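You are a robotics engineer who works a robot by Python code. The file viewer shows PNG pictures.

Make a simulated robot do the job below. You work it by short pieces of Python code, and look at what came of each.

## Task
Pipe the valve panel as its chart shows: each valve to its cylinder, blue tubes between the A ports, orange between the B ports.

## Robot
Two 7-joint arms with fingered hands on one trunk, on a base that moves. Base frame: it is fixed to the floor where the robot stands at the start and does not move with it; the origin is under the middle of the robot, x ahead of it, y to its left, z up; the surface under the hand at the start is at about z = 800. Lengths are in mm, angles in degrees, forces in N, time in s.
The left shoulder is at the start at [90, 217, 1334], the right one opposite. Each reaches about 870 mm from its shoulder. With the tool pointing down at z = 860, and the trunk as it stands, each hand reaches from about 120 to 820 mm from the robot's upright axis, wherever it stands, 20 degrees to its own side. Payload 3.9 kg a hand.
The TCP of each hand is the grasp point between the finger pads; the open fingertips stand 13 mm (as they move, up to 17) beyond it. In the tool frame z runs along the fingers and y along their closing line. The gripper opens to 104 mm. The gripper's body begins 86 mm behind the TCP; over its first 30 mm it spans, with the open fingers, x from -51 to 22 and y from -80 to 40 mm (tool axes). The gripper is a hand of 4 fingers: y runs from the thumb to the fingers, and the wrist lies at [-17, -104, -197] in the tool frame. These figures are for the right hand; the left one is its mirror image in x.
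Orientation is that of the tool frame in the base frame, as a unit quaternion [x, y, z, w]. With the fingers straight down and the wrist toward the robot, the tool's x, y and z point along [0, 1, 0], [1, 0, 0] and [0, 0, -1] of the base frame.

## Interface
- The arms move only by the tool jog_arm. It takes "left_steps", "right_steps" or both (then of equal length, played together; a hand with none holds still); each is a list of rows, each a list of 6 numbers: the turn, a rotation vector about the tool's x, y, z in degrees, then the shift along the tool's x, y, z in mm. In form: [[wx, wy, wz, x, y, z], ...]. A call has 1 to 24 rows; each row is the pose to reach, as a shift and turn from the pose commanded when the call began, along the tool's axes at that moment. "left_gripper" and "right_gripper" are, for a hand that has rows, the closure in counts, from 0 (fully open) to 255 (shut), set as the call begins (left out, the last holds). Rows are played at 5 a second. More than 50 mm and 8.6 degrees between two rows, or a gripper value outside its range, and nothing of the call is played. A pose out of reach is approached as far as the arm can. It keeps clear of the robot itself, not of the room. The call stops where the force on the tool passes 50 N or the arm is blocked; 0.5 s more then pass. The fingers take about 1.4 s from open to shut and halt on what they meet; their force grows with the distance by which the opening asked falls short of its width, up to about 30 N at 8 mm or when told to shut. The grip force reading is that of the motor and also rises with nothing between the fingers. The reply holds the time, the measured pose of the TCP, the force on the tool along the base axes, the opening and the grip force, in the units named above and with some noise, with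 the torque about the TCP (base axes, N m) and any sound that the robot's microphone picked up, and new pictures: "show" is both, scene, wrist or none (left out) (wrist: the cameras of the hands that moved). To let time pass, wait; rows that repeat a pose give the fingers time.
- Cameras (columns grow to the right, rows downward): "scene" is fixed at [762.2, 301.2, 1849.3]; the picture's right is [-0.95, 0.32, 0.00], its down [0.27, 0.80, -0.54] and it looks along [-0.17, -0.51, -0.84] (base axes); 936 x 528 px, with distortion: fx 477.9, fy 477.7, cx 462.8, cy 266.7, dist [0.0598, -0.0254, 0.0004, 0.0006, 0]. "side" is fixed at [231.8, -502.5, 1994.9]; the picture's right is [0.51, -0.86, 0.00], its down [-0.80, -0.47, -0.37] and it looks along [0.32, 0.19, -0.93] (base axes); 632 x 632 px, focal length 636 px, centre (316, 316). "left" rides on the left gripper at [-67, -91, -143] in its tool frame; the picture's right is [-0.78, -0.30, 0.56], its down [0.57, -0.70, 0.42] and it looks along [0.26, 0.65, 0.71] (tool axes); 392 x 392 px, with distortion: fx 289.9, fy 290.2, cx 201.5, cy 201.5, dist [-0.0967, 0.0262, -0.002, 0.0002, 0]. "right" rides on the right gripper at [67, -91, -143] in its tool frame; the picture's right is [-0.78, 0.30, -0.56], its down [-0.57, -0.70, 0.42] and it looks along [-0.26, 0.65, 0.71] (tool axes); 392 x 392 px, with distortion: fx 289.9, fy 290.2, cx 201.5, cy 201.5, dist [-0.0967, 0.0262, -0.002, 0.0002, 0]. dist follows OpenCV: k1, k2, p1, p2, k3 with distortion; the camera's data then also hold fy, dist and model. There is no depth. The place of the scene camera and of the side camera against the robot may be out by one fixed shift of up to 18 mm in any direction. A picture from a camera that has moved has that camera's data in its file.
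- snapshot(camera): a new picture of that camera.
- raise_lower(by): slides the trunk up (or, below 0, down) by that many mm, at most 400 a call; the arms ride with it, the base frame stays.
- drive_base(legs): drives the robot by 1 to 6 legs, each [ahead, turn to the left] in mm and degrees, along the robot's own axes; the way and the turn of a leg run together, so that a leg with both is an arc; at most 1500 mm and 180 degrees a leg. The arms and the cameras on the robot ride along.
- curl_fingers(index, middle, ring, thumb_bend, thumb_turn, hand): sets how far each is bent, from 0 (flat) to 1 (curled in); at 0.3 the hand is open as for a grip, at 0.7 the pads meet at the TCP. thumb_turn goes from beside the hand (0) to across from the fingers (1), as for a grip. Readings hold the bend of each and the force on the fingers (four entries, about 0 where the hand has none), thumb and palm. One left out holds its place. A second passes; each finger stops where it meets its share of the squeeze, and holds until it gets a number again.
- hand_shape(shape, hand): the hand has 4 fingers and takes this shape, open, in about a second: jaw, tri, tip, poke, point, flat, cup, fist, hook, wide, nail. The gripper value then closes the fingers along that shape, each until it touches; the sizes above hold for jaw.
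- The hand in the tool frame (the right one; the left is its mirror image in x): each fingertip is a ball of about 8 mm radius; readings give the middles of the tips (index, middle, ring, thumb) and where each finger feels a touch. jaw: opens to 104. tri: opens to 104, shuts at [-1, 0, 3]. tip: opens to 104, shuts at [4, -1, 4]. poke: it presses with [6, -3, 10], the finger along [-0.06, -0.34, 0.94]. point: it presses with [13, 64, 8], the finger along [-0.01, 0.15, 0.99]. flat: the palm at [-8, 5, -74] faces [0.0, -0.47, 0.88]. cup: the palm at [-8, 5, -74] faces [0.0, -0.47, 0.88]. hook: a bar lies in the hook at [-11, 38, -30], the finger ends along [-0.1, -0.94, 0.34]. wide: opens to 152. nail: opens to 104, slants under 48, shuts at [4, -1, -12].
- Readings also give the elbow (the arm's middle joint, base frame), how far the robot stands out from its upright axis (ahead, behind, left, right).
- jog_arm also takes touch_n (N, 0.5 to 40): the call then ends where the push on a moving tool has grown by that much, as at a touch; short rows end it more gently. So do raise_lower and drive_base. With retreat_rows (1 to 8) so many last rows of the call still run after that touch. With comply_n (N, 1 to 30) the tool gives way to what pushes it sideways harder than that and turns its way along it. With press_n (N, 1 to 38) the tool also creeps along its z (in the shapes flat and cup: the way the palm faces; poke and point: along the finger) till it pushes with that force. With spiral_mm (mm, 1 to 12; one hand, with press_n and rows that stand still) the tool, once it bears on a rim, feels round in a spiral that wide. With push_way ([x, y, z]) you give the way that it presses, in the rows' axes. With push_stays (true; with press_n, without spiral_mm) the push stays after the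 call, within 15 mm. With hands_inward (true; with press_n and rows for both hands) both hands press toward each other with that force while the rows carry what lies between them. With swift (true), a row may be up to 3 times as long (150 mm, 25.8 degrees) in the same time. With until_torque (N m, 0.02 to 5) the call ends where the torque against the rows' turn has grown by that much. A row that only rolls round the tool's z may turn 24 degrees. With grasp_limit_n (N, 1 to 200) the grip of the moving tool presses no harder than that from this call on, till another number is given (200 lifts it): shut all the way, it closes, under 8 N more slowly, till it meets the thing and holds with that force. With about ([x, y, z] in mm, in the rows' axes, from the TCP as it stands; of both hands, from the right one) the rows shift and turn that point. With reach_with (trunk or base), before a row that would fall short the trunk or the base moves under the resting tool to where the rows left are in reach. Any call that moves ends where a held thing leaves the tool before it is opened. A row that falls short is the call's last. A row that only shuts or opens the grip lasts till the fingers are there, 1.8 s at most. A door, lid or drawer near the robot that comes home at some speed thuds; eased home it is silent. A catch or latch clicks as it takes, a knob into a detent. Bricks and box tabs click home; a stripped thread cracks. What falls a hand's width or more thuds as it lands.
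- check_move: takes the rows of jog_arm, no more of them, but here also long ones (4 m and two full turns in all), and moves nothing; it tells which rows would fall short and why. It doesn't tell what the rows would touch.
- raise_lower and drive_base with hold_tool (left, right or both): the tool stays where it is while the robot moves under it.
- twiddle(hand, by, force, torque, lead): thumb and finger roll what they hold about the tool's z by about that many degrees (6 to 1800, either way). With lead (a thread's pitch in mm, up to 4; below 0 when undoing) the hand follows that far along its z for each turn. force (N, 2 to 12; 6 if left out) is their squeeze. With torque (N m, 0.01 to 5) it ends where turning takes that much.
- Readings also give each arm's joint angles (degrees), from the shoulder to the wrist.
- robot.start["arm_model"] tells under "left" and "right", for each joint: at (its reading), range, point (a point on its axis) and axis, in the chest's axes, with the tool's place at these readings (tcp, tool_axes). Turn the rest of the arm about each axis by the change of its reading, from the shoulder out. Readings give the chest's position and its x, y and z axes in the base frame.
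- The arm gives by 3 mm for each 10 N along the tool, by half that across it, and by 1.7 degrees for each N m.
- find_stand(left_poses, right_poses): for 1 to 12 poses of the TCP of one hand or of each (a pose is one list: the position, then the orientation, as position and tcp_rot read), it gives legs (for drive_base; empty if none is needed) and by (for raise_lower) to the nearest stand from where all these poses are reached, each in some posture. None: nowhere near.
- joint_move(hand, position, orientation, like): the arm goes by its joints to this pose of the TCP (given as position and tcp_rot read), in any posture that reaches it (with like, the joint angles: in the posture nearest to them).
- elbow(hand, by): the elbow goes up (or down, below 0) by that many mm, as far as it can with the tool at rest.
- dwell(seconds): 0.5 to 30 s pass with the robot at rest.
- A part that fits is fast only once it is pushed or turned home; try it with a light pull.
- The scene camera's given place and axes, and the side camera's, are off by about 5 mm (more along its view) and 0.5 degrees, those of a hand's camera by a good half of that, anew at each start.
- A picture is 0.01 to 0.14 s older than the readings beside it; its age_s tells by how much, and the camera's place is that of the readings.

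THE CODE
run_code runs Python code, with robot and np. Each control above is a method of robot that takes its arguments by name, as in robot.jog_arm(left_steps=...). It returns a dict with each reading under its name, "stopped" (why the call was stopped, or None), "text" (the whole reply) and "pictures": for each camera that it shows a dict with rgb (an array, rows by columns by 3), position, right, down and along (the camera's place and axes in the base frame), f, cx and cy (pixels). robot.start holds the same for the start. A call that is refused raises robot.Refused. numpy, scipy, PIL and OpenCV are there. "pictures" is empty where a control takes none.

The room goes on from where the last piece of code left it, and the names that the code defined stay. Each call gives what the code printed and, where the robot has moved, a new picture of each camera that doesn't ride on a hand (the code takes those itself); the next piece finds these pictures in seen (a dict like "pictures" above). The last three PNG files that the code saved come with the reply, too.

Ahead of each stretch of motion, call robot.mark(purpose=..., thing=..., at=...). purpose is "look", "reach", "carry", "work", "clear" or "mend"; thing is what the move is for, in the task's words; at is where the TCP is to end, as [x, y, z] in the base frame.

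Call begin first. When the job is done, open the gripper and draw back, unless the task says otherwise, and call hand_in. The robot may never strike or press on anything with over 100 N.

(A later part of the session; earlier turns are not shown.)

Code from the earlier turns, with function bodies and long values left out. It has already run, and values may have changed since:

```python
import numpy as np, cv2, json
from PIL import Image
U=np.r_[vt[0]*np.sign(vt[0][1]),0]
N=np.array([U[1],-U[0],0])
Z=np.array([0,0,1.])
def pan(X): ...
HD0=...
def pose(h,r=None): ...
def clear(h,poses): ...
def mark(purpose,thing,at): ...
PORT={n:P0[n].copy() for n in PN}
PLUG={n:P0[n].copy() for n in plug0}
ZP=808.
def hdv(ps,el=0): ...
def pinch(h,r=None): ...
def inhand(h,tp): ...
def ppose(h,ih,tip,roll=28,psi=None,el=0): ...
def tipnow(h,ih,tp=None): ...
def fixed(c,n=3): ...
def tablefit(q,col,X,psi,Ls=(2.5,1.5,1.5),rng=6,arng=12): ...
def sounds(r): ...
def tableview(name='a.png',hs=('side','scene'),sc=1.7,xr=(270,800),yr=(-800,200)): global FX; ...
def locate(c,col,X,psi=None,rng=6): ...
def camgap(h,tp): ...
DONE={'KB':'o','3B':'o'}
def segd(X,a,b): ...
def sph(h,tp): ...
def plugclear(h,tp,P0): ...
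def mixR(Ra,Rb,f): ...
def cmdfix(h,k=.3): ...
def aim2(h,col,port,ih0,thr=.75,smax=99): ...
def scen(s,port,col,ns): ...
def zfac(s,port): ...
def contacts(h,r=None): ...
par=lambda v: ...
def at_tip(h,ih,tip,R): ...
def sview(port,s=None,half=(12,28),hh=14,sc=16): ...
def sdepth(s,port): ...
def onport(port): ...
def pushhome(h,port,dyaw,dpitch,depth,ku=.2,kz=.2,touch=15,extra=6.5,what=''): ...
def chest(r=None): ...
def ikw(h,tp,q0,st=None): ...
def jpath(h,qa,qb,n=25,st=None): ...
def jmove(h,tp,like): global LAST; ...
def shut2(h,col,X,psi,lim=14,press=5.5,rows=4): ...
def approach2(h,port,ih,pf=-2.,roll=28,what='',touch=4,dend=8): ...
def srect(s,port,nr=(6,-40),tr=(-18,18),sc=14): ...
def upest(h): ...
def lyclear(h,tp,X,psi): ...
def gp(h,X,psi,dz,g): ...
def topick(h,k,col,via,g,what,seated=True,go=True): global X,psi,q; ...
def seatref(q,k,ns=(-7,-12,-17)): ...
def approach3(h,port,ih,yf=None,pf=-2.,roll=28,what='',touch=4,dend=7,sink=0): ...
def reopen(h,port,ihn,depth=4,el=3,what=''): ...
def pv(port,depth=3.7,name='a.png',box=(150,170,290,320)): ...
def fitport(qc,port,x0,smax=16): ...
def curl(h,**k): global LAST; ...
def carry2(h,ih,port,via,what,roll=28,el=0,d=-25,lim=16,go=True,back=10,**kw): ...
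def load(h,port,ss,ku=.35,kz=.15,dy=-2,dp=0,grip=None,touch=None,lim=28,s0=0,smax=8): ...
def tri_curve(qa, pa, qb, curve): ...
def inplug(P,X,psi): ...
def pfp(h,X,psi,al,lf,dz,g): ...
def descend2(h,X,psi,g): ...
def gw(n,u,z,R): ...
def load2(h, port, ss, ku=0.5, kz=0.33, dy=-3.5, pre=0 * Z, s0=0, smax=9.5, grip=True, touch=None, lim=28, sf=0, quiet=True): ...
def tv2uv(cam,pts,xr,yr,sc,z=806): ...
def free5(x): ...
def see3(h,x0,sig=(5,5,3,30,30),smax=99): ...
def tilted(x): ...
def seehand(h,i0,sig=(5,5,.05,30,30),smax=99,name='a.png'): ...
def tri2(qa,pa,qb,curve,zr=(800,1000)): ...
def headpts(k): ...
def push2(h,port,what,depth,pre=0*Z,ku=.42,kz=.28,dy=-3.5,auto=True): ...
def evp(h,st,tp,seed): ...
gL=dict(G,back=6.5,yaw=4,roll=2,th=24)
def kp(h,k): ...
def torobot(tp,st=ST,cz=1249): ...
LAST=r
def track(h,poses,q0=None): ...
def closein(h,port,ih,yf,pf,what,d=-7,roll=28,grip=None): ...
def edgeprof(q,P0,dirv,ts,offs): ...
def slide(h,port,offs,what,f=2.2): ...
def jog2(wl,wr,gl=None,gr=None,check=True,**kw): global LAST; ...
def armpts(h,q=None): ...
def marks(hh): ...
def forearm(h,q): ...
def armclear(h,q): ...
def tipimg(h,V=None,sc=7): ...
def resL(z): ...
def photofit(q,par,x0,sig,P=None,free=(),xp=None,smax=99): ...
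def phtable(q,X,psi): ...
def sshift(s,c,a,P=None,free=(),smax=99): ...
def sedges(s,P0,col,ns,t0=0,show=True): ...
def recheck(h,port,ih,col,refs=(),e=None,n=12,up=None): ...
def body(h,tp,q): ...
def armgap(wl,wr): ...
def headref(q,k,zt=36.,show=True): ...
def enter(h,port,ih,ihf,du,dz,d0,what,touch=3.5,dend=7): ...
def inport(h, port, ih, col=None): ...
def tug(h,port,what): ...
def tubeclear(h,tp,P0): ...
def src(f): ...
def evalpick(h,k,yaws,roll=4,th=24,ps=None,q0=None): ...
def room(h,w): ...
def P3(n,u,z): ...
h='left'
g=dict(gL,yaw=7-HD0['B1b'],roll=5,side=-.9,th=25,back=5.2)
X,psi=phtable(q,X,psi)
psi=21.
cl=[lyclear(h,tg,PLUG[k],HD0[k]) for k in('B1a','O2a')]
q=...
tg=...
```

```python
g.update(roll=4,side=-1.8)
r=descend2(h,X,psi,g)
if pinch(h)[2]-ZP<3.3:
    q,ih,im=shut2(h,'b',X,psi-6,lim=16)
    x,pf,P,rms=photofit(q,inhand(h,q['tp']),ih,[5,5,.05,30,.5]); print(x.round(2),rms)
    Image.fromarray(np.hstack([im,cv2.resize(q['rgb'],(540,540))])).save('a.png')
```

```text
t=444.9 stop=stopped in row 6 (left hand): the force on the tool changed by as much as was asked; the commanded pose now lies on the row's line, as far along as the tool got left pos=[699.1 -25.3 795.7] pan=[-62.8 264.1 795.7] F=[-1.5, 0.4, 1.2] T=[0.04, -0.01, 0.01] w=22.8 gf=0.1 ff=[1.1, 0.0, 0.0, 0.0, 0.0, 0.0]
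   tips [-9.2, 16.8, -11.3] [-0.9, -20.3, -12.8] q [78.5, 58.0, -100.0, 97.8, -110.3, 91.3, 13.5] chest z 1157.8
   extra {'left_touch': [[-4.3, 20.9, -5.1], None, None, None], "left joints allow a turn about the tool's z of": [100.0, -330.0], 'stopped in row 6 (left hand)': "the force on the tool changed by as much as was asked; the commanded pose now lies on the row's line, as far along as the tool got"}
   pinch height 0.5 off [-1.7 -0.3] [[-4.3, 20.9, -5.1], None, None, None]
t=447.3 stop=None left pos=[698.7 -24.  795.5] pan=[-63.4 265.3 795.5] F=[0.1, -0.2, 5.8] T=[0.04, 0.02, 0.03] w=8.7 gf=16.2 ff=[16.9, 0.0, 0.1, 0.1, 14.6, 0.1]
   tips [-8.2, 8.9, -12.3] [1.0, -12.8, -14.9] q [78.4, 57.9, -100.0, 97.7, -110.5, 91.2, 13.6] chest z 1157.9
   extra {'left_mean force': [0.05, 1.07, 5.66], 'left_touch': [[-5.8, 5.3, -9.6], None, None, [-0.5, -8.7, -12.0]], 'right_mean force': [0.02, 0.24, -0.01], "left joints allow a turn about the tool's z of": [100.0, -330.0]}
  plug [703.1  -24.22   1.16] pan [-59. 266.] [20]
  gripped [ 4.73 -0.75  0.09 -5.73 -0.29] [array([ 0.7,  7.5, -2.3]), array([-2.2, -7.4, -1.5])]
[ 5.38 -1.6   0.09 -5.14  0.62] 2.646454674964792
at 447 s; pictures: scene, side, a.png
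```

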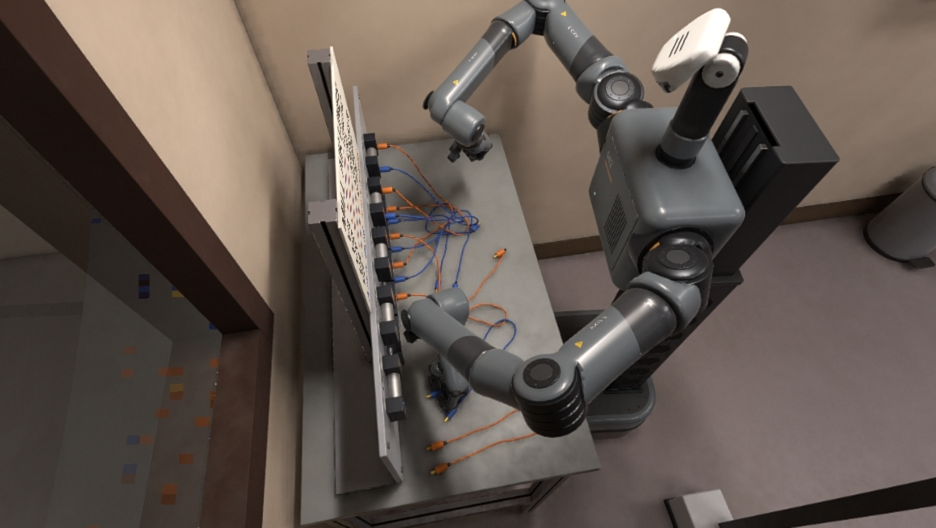

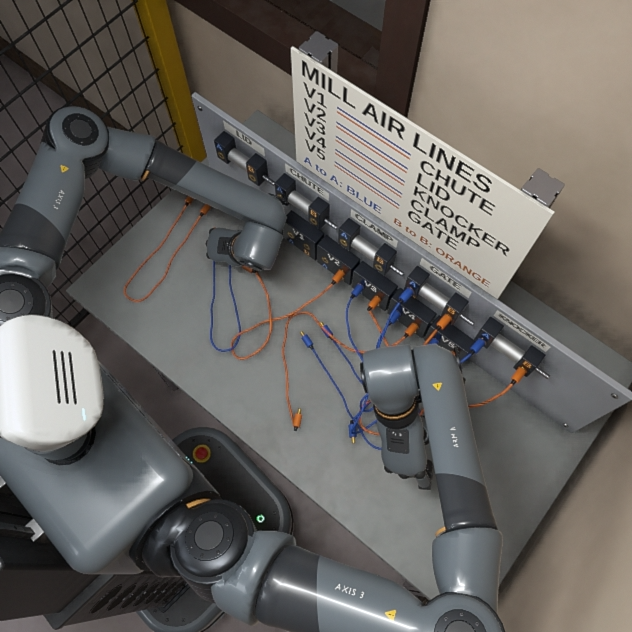

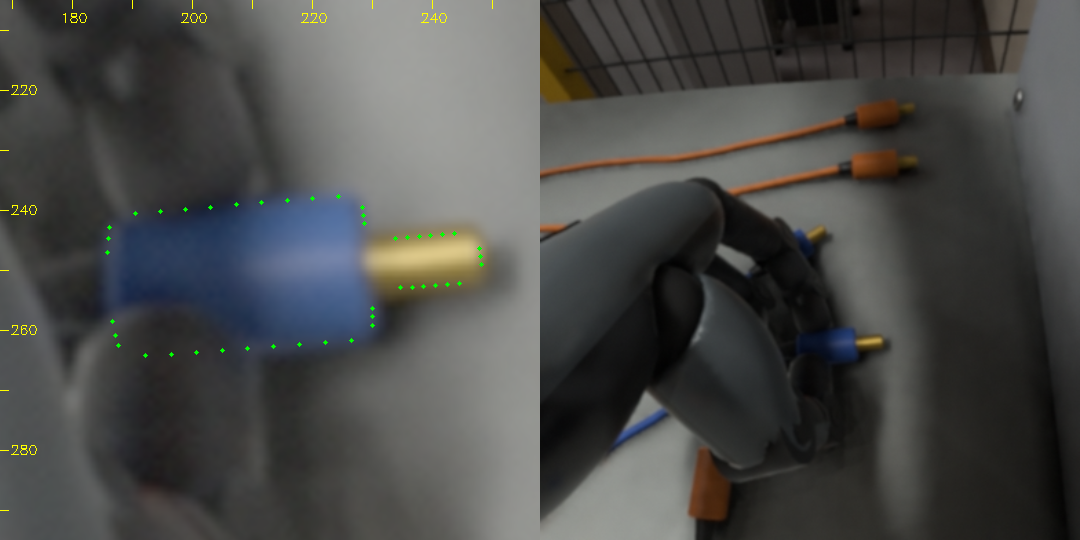

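```python
port='2A'; what='blue tube to V2 port A'
ih=(x+ih)/2; ih[2]=-1.8; ih[1]=-.8; ih[3]=-8; ih[4]=-1.5
via=[(P3(-72,235,862),.3),(P3(-76,150,885),.7)]
w=carry2(h,ih,port,via,what,d=-30,back=0,v=34,w=7,go=False); room(h,w)
if min(armclear(h,t[5:])[0] for t in track(h,w))>5:
    r=carry2(h,ih,port,via,what,d=-30,back=0,v=34,w=7)
    print(contacts(h)); ih[2]=.75*upest(h)-.5-.3
    q,ih2,im=aim2(h,'b',port,ih,thr=.7); Image.fromarray(im).save('a.png')
```

```text
11
check: every row is in reach
left fingertips at the last pose, as now bent (base frame): [[678.0, -196.0, 851.0], [646.0, -195.0, 888.0], [627.0, -201.0, 891.0], [674.0, -217.0, 861.0]] ('table', (np.float64(1.7), 0, 0), 'panel', (np.float64(10.5), 0, 19))
  arm [11, 11, 17, 33, 49, 63, 74, 77, 69, 52, 43] hand [10, 10, 13, 24, 39, 52, 63, 64, 55, 37, 28] margin 22.0 err 0.0
11
check: every row is in reach
left fingertips at the last pose, as now bent (base frame): [[678.0, -196.0, 851.0], [646.0, -195.0, 888.0], [627.0, -201.0, 891.0], [674.0, -217.0, 861.0]] ('table', (np.float64(1.7), 0, 0), 'panel', (np.float64(10.5), 0, 19))
t=450.0 stop=None left pos=[ 678.  -208.7  842.9] pan=[-55.8  79.6 842.9] F=[-0.2, -0.2, -0.2] T=[-0.01, 0.02, 0.0] w=7.9 gf=6.9 ff=[6.8, 0.0, 0.0, 0.1, 6.5, 0.0]
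   tips [-8.8, 9.3, -12.1] [1.2, -13.9, -14.3] q [79.9, 48.7, -87.3, 97.0, -103.1, 82.0, 14.7] chest z 1157.9
   extra {'left_touch': [[-6.9, 4.2, -11.8], None, None, [-1.3, -8.0, -12.5]], "left joints allow a turn about the tool's z of": [120.0, -340.0]}
[array([0.9, 6.6, 0.2]), array([-1.8, -6.6, -0.7])]
  reg ['1A', '1B', '2A'] shift [ 0.54  0.71 -0.06 -0.   -0.    0.03] res [0.1 0.1 0.1]
  edge [ 5.7 -0.4 -1.  -2.9 -1.1] photo [ 6.4  -1.01 -0.99 -3.37  1.15] rms 1.2 
  tip rel port [-26.84   6.34  -0.72] axis [ 5.6 -0.2]
at 450 s; pictures: scene, side, a.png
```

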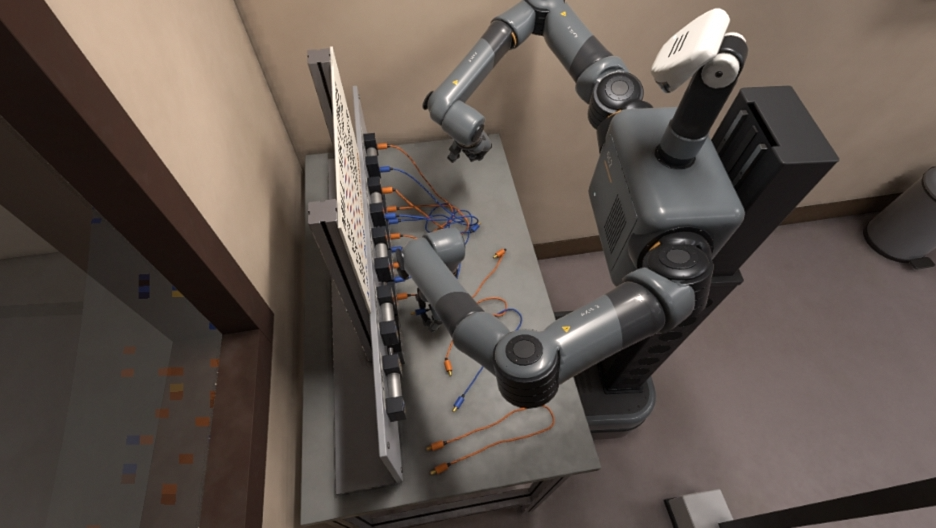

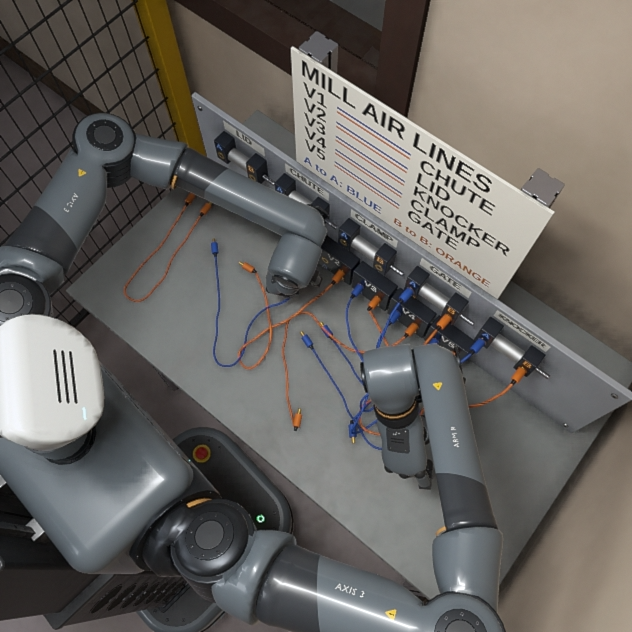

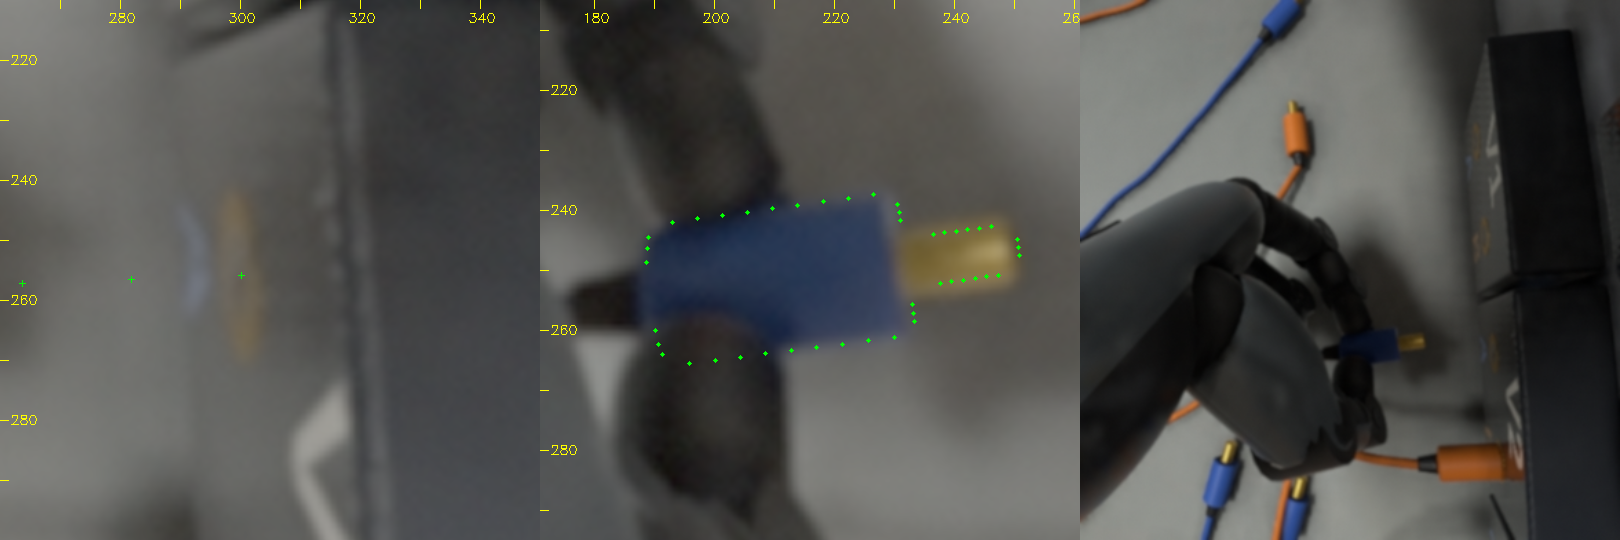

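```python
def scheck(h,port,ih,col,n=12):
    s=fixed('scene',n); t_,a_=tipnow(h,ih); rel_=(pan(t_)-pan(PORT[port]))[0]; zf=zfac(s,port)[0]; ap=rel_[1]+zf*rel_[2]; sl=a_@U+zf*a_@Z
    print(rel_.round(2),'zf',round(zf,2),'apparent tip',round(ap,2),'slope',round(sl,3),'expected pin',round(ap-4.5*sl,2),'body',round(ap-14.5*sl,2),'upper edge',round(ap-14.5*sl-7*np.hypot(1,zf)+.6,2))
    print(' pin',scen(s,port,'p',rel_[0]-np.array([1.5,3.5,5.5,7.5])))
    print(' body',scen(s,port,col,rel_[0]-np.array([13,15,17,19,21])))
    sedges(s,PORT[port],col,rel_[0]-np.array([13.,14.5,16]),t0=ap-14.5*sl)
    Image.fromarray(srect(s,port,nr=(6,-68))).save('a.png')
scheck(h,port,ih2,'b')
for yf in(-8,-4,0):
    i=ih2.copy(); i[3]=yf; i[4]=-1; pe=ppose(h,i,PORT[port]+13*N,28); print(yf,camgap(h,pe),clear(h,[pe]),plugclear(h,pe,PORT['2B']))
```

```text
[-26.84   6.34  -0.72] zf -0.53 apparent tip 6.72 slope 0.1 expected pin 6.27 body 5.27 upper edge -2.04
 pin [(6.0, 29), (6.0, 37), (6.0, 38), (6.2, 31)]
 body [(2.4, 11), (3.8, 16), (4.1, 19), (4.0, 21), (3.7, 22)]
   edges [-2.27 12.59] centre 5.16 width 14.9 levels [93. 17. 46.]
-8 ('cam n max', np.float64(25.0), 'z', np.float64(1026.0), np.float64(1057.0), 'u', np.float64(84.0)) ('table', (np.float64(37.3), 0, 1), 'panel', (np.float64(1.0), 0, 5)) (np.float64(13.2), 4)
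-4 ('cam n max', np.float64(19.0), 'z', np.float64(1027.0), np.float64(1057.0), 'u', np.float64(82.0)) ('table', (np.float64(36.8), 0, 1), 'panel', (np.float64(4.0), 0, 5)) (np.float64(13.4), 4)
0 ('cam n max', np.float64(12.8), 'z', np.float64(1027.0), np.float64(1057.0), 'u', np.float64(81.0)) ('table', (np.float64(36.4), 0, 1), 'panel', (np.float64(6.9), 0, 5)) (np.float64(13.6), 4)
at 450 s; pictures: a.png
```

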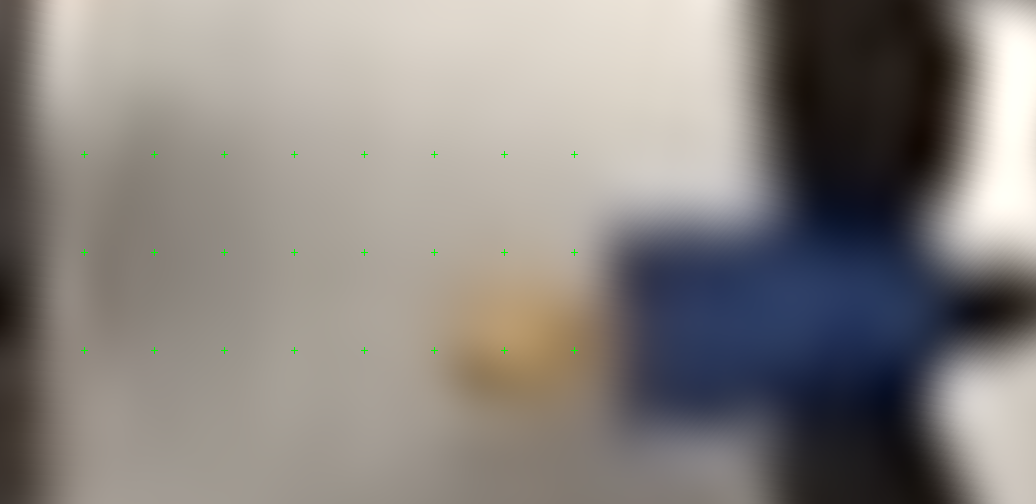

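```python
s=fixed('scene',12)
for k in('2B',): print(k); sedges(s,PORT[k],DONE[k],np.array([-6.,-9,-12])); sedges(s,PORT[k],DONE[k],np.array([-15.,-18,-20]))
ih=ih2.copy()
ihf=closein(h,port,ih,-5,-.5,what)
ih2,rel_,qc=recheck(h,port,ih,'b',refs=('2B',))
```

```text
2B
   edges [-8.02  8.79] centre 0.39 width 16.8 levels [79. 36. 84.]
   edges [-7.91  8.24] centre 0.16 width 16.2 levels [95. 37. 87.]
  at home ('cam n max', np.float64(19.8), 'z', np.float64(1026.0), np.float64(1057.0), 'u', np.float64(82.0)) ('table', (np.float64(37.0), 0, 1), 'panel', (np.float64(5.4), 0, 5))
t=451.5 stop=None left pos=[ 696.7 -218.9  844.6] pan=[-35.7  72.4 844.6] F=[0.3, -0.3, -0.6] T=[0.02, 0.01, -0.01] w=8.4 gf=7.1 ff=[6.1, 0.0, 0.1, 0.0, 5.9, 0.0]
   tips [-8.7, 8.7, -13.1] [0.0, -13.9, -13.6] q [80.1, 47.8, -87.0, 94.0, -103.8, 80.3, 9.7] chest z 1157.9
   extra {'left_touch': [[-7.0, 4.3, -12.3], None, None, [-0.9, -8.1, -12.6]], "left joints allow a turn about the tool's z of": [110.0, -350.0]}
   [array([0.8, 6.7, 0.7]), array([-2.2, -6.8, -0.8])]
  in hand [ 6.09 -0.37 -0.99 -2.94  1.17] 1.1 tip [-7.66 -1.73  0.32] axis [2.6 0.7] contacts up -0.1
   2B seen at du,width [(np.float64(-0.18), np.float32(13.9)), (np.float64(-0.32), np.float32(14.0)), (np.float64(-0.48), np.float32(13.7))] rear end n -24.1
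   edges [-9.33  4.89] centre -2.22 width 14.2 levels [92. 16. 48.]
  du -1.41 scene pin [(-1.9, 36), (-1.9, 45), (-1.9, 46), (-1.9, 39)] expected pin -1.75 body -2.14 upper edge -9.45 zf -0.53
at 451 s; pictures: scene, side, a.png
```

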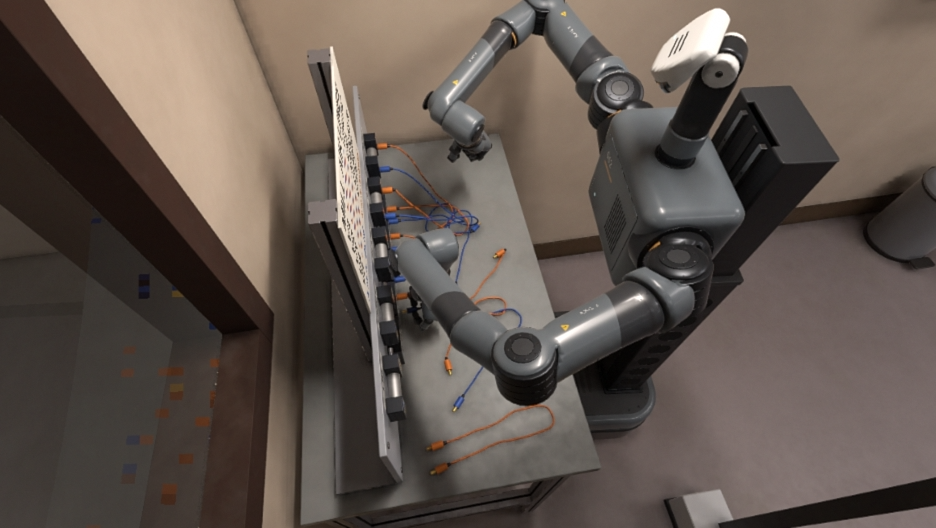

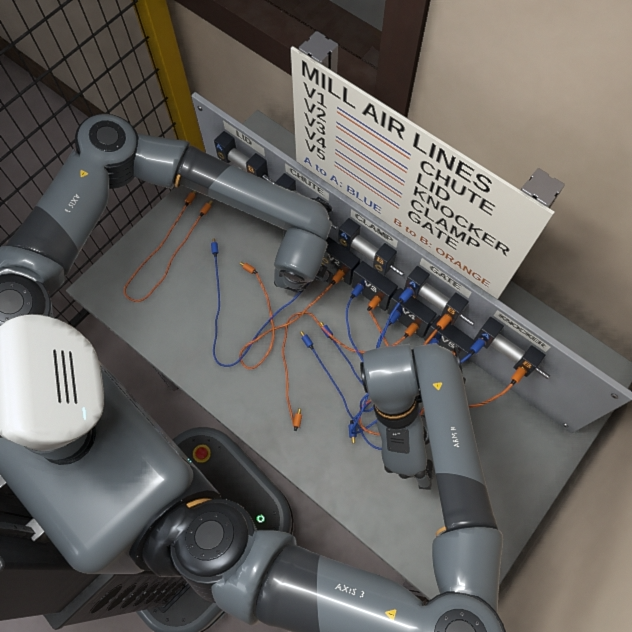

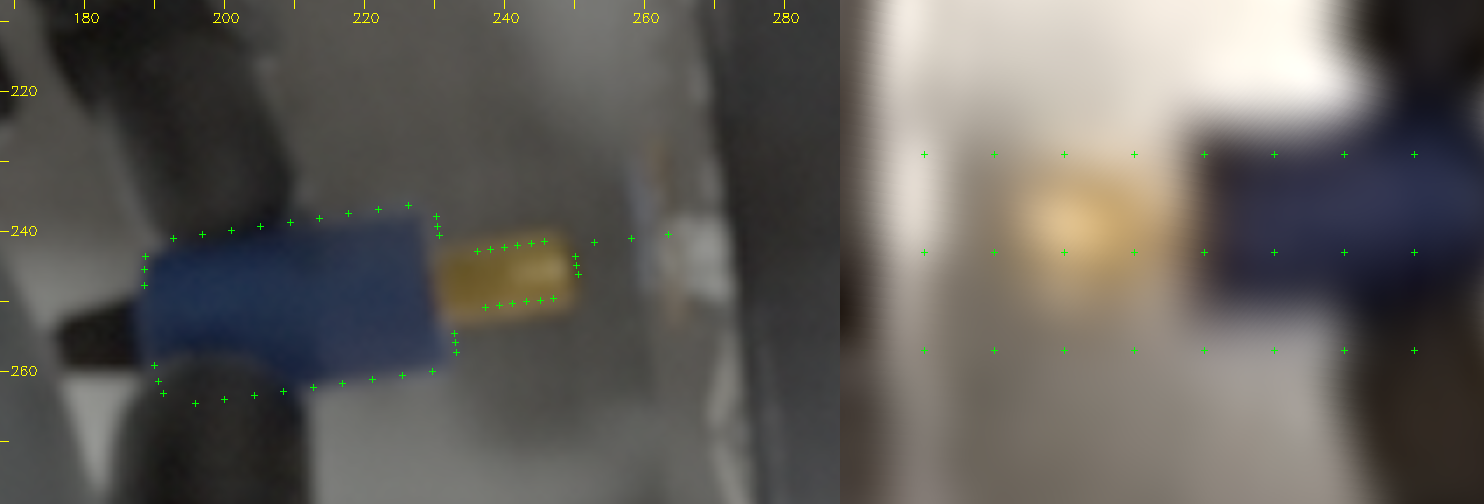

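```python
ih=ih2.copy()
r=enter(h,port,ih,ihf,-1.45,.3,rel_[0],what)
x,rel_,qc=inport(h,port,ih,'b')
```

```text
t=454.1 stop=stopped in row 10 (left hand): the force on the tool changed by as much as was asked; the commanded pose now lies on the row's line, as far along as the tool got left pos=[ 707.1 -217.6  844.1] pan=[-25.6  75.3 844.1] F=[-0.2, 0.7, -1.4] T=[-0.01, -0.01, 0.0] w=7.0 gf=14.6 ff=[13.1, 0.0, 0.0, 0.1, 11.9, 0.0]
   tips [-8.0, 9.3, -12.2] [0.0, -13.9, -13.6] q [80.1, 47.6, -86.8, 91.8, -103.5, 80.0, 7.8] chest z 1157.9
   extra {'left_touch': [[-7.2, 3.8, -8.6], None, None, [-1.6, -7.8, -11.9]], "left joints allow a turn about the tool's z of": [100.0, -350.0], 'stopped in row 10 (left hand)': "the force on the tool changed by as much as was asked; the commanded pose now lies on the row's line, as far along as the tool got"}
   F n,u,z [-0.3  0.7 -1.4] moment about tip n,u,z [  7. -48. -21.] []
   [array([ 2.6,  6.3, -2.5]), array([-1.4, -6.3, -1.2])]
  in hand [ 5.6 -0.6 -1.  -5.  -0.6] 1.1 tip [ 3.3 -0.6  0.2] axis [0.1 0.2] 12.1
   edges [-7.89  6.84] centre -0.52 width 14.7 levels [77. 10. 39.]
   upper edge if in line -7.3
at 454 s; pictures: scene, side, a.png
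```

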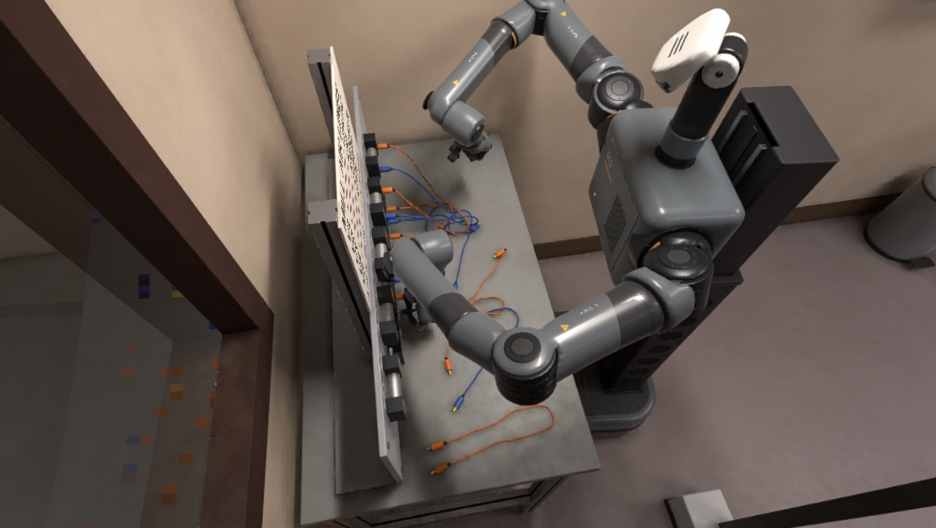

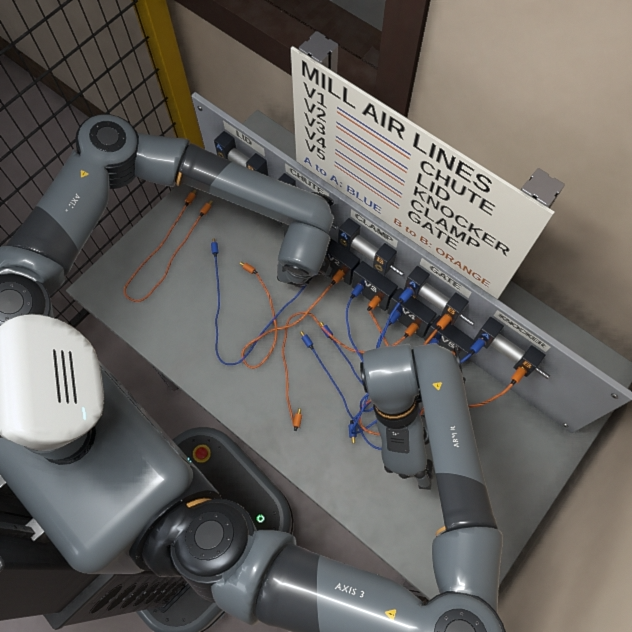

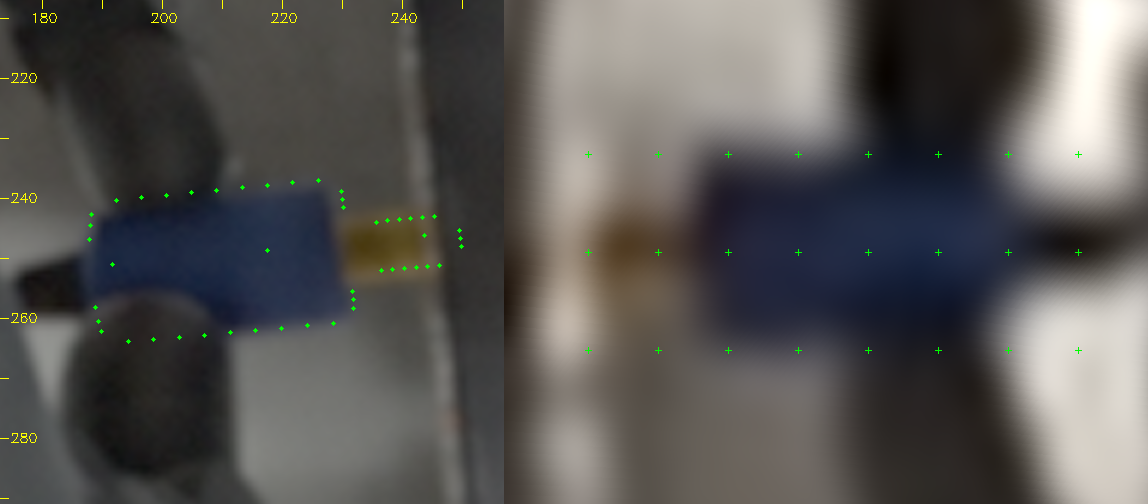

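```python
def push3(h,port,what,depth,pre=0*Z,ku=.2,kz=.22,dy=-3,k2=.12):
    s0=max(3.8-depth,.3); sg=1 if h=='right' else -1
    mark('work',what,pose(h)[0]+(10.7-depth)*N)
    r,F,M=load2(h,port,list(np.r_[.3,s0+np.array([.1,1.3,2.7,4.1,5.5,6.7])]),ku=ku,kz=kz,dy=dy,pre=pre,s0=s0)
    if 'heard: snap' in sounds(r): return r
    if abs(M[1])<90 and abs(M[2])<90 and -12<F[0]<-3:
        r,F,M=load2(h,port,[1.3,2.6,3.9,5.2,6.5,7.7,8.7],ku=float(np.clip(k2-sg*M[2]*.003,-.1,.5)),kz=float(np.clip(.15+M[1]*.003,0,.4)),dy=dy*.6,sf=3,grip=False,touch=13)
    return r
r=push3(h,port,what,3.3,pre=.2*U,ku=.2,kz=.2)
```

```text
t 455.8 None [-20.7  74.2 845.6] [27.6, 0.0, 0.1, 0.0, 22.1, 0.1] 5.6
   F n,u,z [-7.6  2.2 -2.2] moment about tip n,u,z [  6.  13. -18.] []
   [array([ 2.5,  6.9, -2.5]), array([-0.6, -6.6, -2.5])] 15.8
  t 457.4 None [-14.1  73.6 845.3] [31.6, 0.0, 0.0, 0.0, 23.0, 0.0] 5.5
   F n,u,z [-12.9   5.3  -4.7] moment about tip n,u,z [ 24.  60. -66.] ['heard: snap']
   [array([ 1.9,  7.8, -2.2]), array([-2.3, -4.7, -3.5])] 22.1
at 457 s; pictures: scene, side
```

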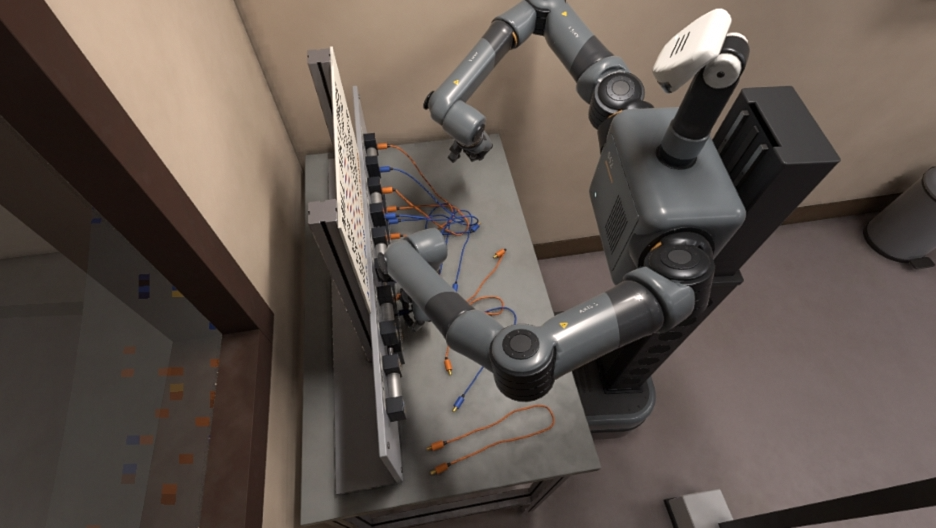

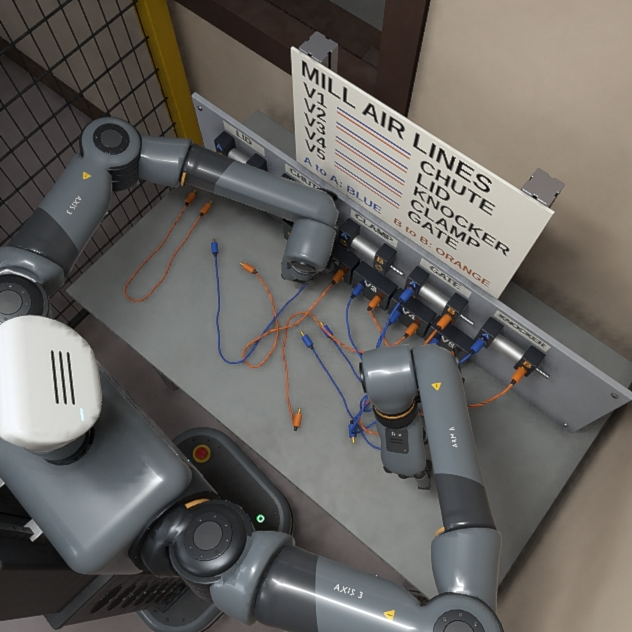

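```python
F=tug(h,port,what); DONE[port]='b'
tableview(sc=1.9,xr=(330,800),yr=(-560,220))
```

```text
pull [ 1.8  2.7 -0.8] [] [array([ 2.2,  7. , -2.8]), array([-1.5, -5.4, -3.7])]
at 458 s; pictures: scene, side, a.png
```

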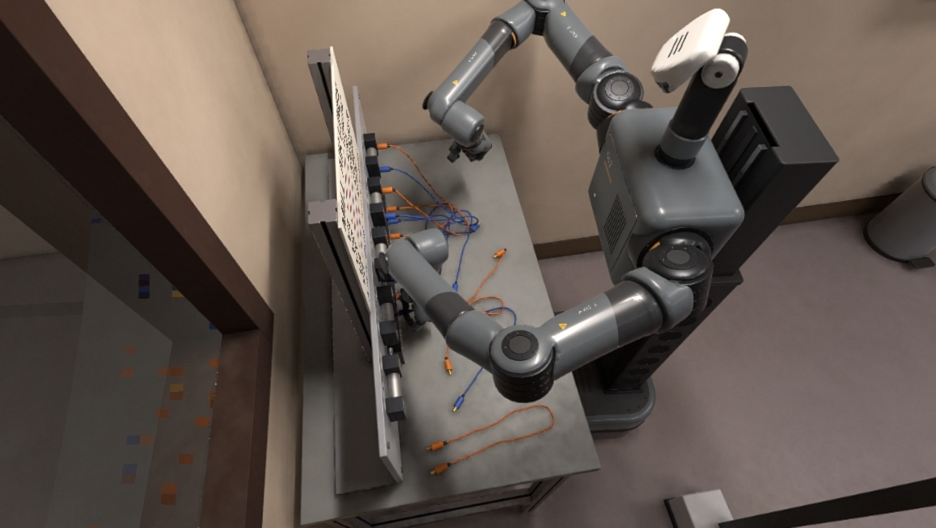

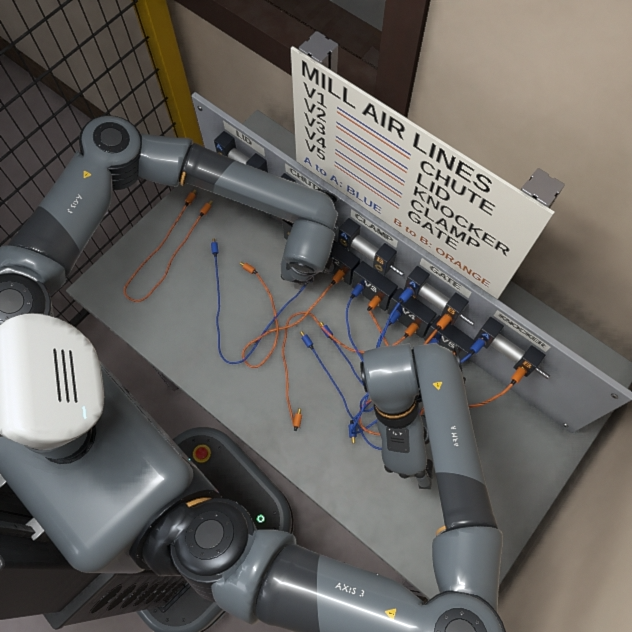

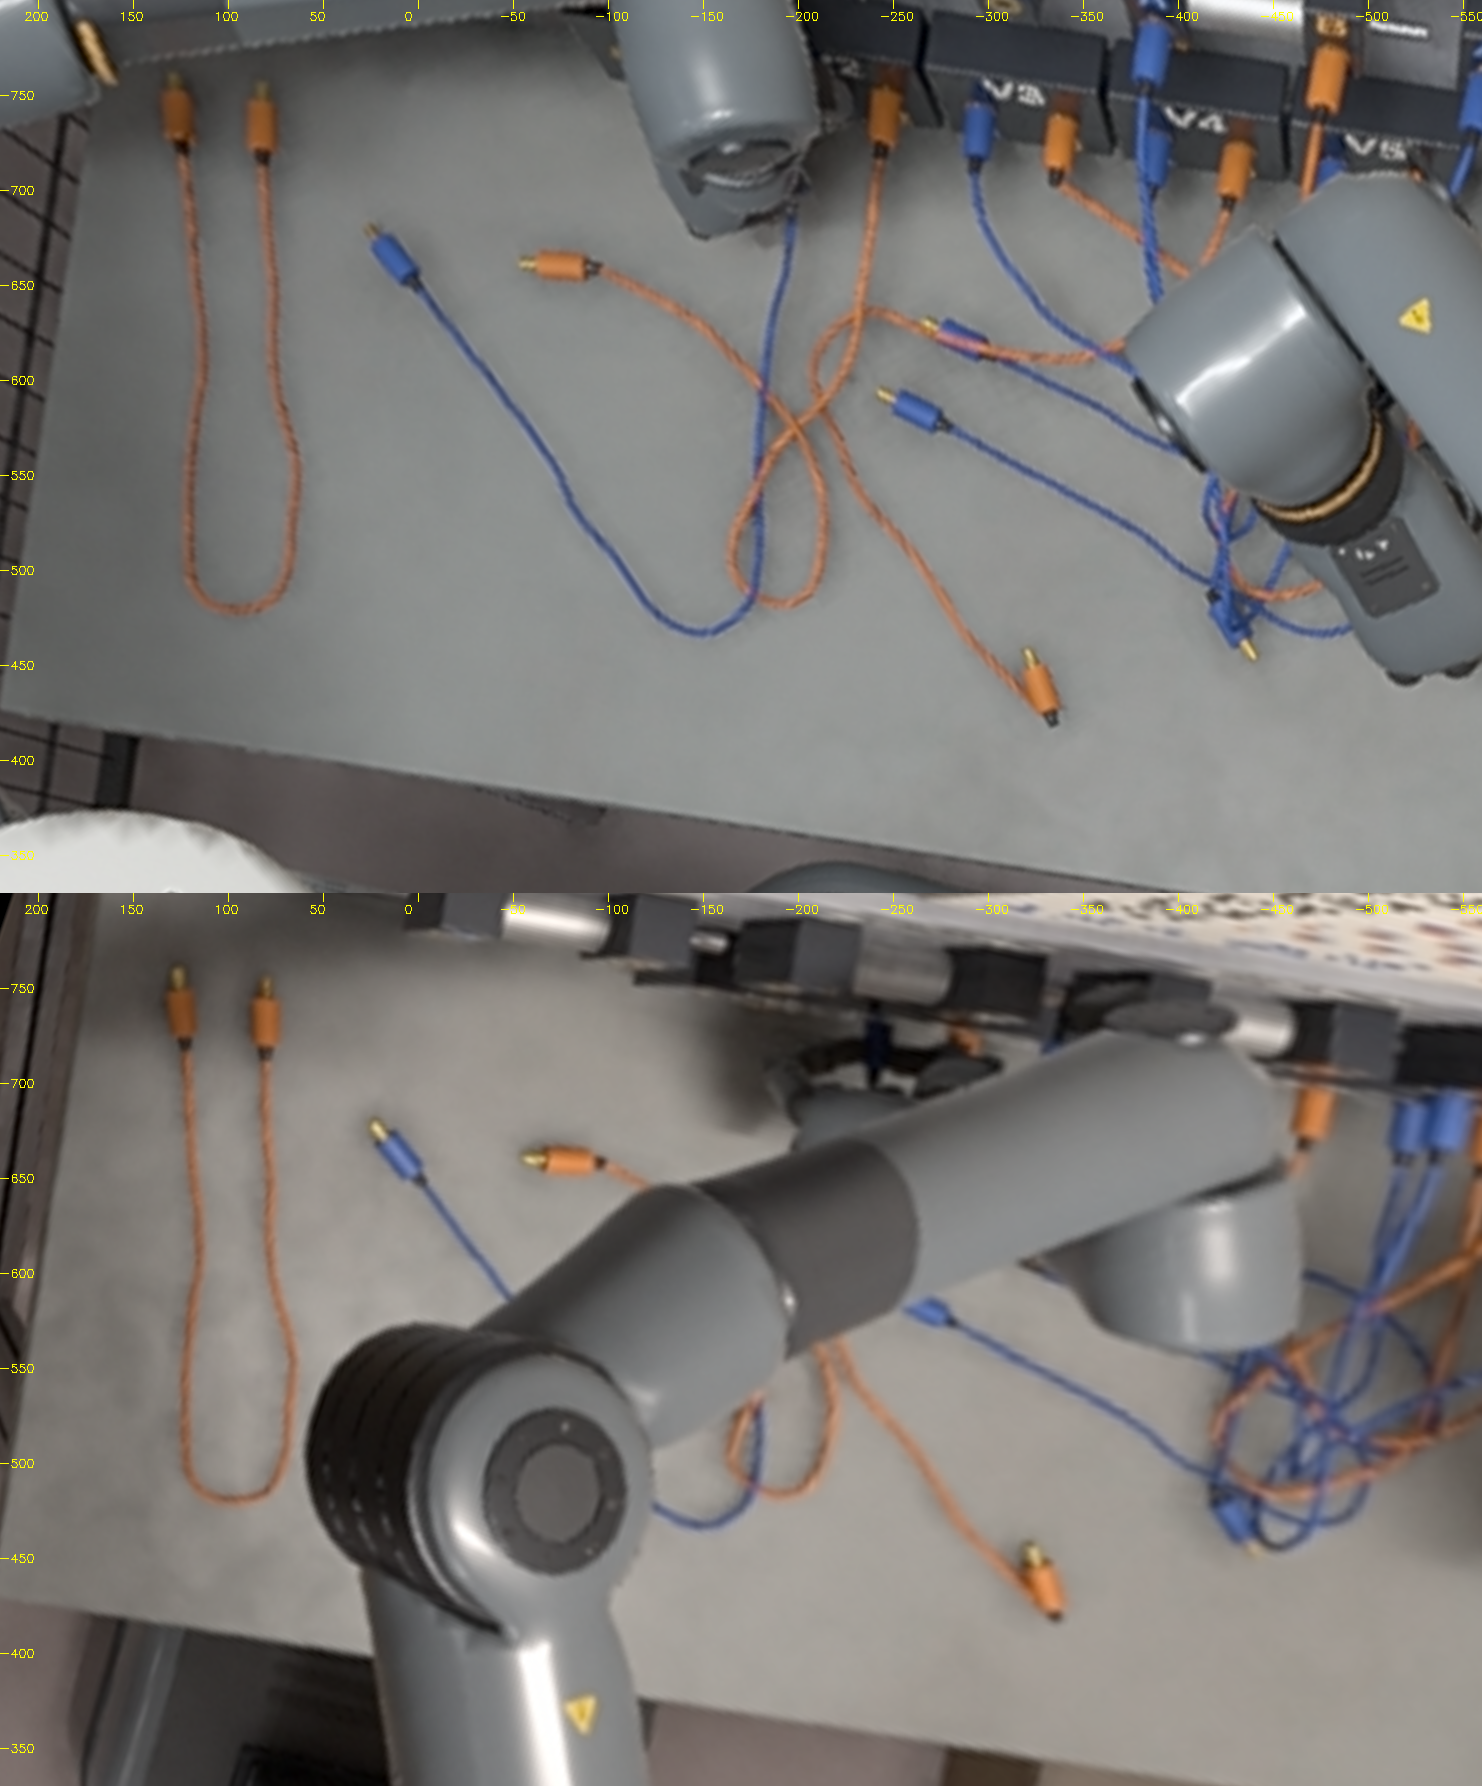

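```python
for k,col,X0,ps in(('B1a','b',(665,10),38),('O2a','o',(660,-77),86),('O1b','o',(733,81),0),('O1a','o',(737,124),5)):
    print(k); out=[locate(c,col,np.r_[X0,ZP],ps) for c in('side','scene')]
    PLUG[k]=np.mean([o[0] for o in out],0); HD0[k]=np.mean([o[1] for o in out])
cp,Rc=chest(); print(cp)
names=['O3b','B4a','MB','MA','B3b','1A','B3a','CA','CB','O2a','LB','B1a','LA']
for st in([154,-151,-14.7,1157],[154,-151,-14.7,1100],[154,-151,-5,1157],[154,-151,5,1157],[154,-151,12,1157]):
    m,Q=evp('right',st,[kp('right',k) for k in names],LAST['right_joint angles']); print(st,dict(zip(names,m.round().astype(int).tolist())))
names=['O1b','1B','O1a','CB','LB','B1a','LA','MA','CA']
for st in([154,-151,-14.7,1157],[154,-151,5,1157]):
    m,Q=evp('left',st,[kp('left',k) for k in names],LAST['left_joint angles']); print('left',st,dict(zip(names,m.round().astype(int).tolist())))
```

```text
B1a
  plug [662.16  10.83  40.42] pan [-105.  294.] [36]
  plug [662.25  10.95  37.95] pan [-105.  294.] [40]
O2a
  plug [658.67 -77.18  85.62] pan [-95. 207.] [43]
  plug [659.1  -77.13  88.02] pan [-94. 207.] [38]
O1b
  plug [731.72  80.29   0.  ] pan [-47. 373.] [44]
  plug [732.21  80.98  -0.04] pan [-46. 374.] [45]
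O1a
  plug [736.66 124.1    5.68] pan [-48. 417.] [41]
  plug [737.06 125.01   7.44] pan [-48. 418.] [45]
[ 156.6 -150.5 1158.5]
[154, -151, -14.7, 1157] {'O3b': 16, 'B4a': 41, 'MB': 35, 'MA': 34, 'B3b': 23, '1A': 25, 'B3a': 23, 'CA': 27, 'CB': 33, 'O2a': 36, 'LB': -6, 'B1a': -99, 'LA': -99}
[154, -151, -14.7, 1100] {'O3b': 10, 'B4a': 38, 'MB': 31, 'MA': 31, 'B3b': 20, '1A': 28, 'B3a': 26, 'CA': 26, 'CB': 30, 'O2a': 42, 'LB': -8, 'B1a': 5, 'LA': -99}
[154, -151, -5, 1157] {'O3b': 12, 'B4a': 44, 'MB': 33, 'MA': 33, 'B3b': 18, '1A': 38, 'B3a': 18, 'CA': 31, 'CB': 33, 'O2a': 32, 'LB': 21, 'B1a': 13, 'LA': -99}
[154, -151, 5, 1157] {'O3b': 7, 'B4a': 38, 'MB': 31, 'MA': 32, 'B3b': 10, '1A': 38, 'B3a': 14, 'CA': 31, 'CB': 32, 'O2a': 27, 'LB': 29, 'B1a': 25, 'LA': 6}
[154, -151, 12, 1157] {'O3b': 4, 'B4a': 34, 'MB': 30, 'MA': 30, 'B3b': 5, '1A': 38, 'B3a': 9, 'CA': 31, 'CB': 31, 'O2a': 24, 'LB': 30, 'B1a': 34, 'LA': 23}
left [154, -151, -14.7, 1157] {'O1b': 30, '1B': 40, 'O1a': 30, 'CB': 33, 'LB': 33, 'B1a': 23, 'LA': 34, 'MA': 33, 'CA': 33}
left [154, -151, 5, 1157] {'O1b': 33, '1B': 42, 'O1a': 32, 'CB': 35, 'LB': 36, 'B1a': 22, 'LA': 37, 'MA': 34, 'CA': 36}
at 458 s; pictures: none, as the robot has not moved
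```

```python
g=dict(gL,yaw=-4,roll=4,side=-1.5,th=24.5,back=6)
via=[(P3(-64,190,888),.35),(P3(-62,310,872),.8)]
w=topick(h,'O1b','o',via,g,'orange tube plug for V1 B',go=False); room(h,w)
print([plugclear(h,x,PORT['2B'])[0] for x in w[:6]], lyclear(h,gp(h,PLUG['O1b'],HD0['O1b'],1,g),PLUG['O1a'],HD0['O1a']), track(h,w)[:,1].max())
if min(armclear(h,t[5:])[0] for t in track(h,w))>5:
    topick(h,'O1b','o',via,g,'orange tube plug for V1 B'); X,psi=phtable(q,X,psi)
```

```text
14
check: every row is in reach
left fingertips at the last pose, as now bent (base frame): [[724.0, 92.0, 824.0], [690.0, 80.0, 860.0], [670.0, 75.0, 859.0], [718.0, 70.0, 825.0]] ('table', (np.float64(11.9), 13, 0), 'panel', (np.float64(1.5), 0, 5))
  arm [17, 18, 26, 43, 54, 68, 75, 77, 72, 65, 58, 48, 31, 26] hand [1, 2, 9, 23, 34, 49, 56, 57, 53, 43, 34, 21, 12, 12] margin 25.0 err 0.0
[np.float64(11.3), np.float64(12.3), np.float64(18.4), np.float64(34.9), np.float64(55.2), np.float64(87.3)] (-0.2, 1) 494.621819003087
14
check: every row is in reach
left fingertips at the last pose, as now bent (base frame): [[724.0, 92.0, 824.0], [690.0, 80.0, 860.0], [670.0, 75.0, 859.0], [718.0, 70.0, 825.0]] ('table', (np.float64(11.9), 13, 0), 'panel', (np.float64(1.5), 0, 5))
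t=461.6 stop=None left pos=[722.9  81.5 807.2] pan=[-55.6 373.3 807.2] F=[0.5, 0.2, 0.8] T=[0.03, 0.0, -0.02] w=21.6 gf=0.0 ff=[0.0, 0.0, 0.0, 0.0, 0.0, 0.0]
   tips [-8.5, 18.1, -12.5] [0.0, -19.7, -13.2] q [74.7, 78.5, -99.1, 106.2, -120.8, 81.9, -5.0] chest z 1159.5
   extra {"left joints allow a turn about the tool's z of": [60.0, -180.0]}
  no rings
  plug [730.85  79.7   -0.05] pan [-47. 373.] [27]
pinch off [-1.8  1.9 12.3]
  photo [730.8   79.39   0.05] 0.9
at 462 s; pictures: scene, side, a.png
```

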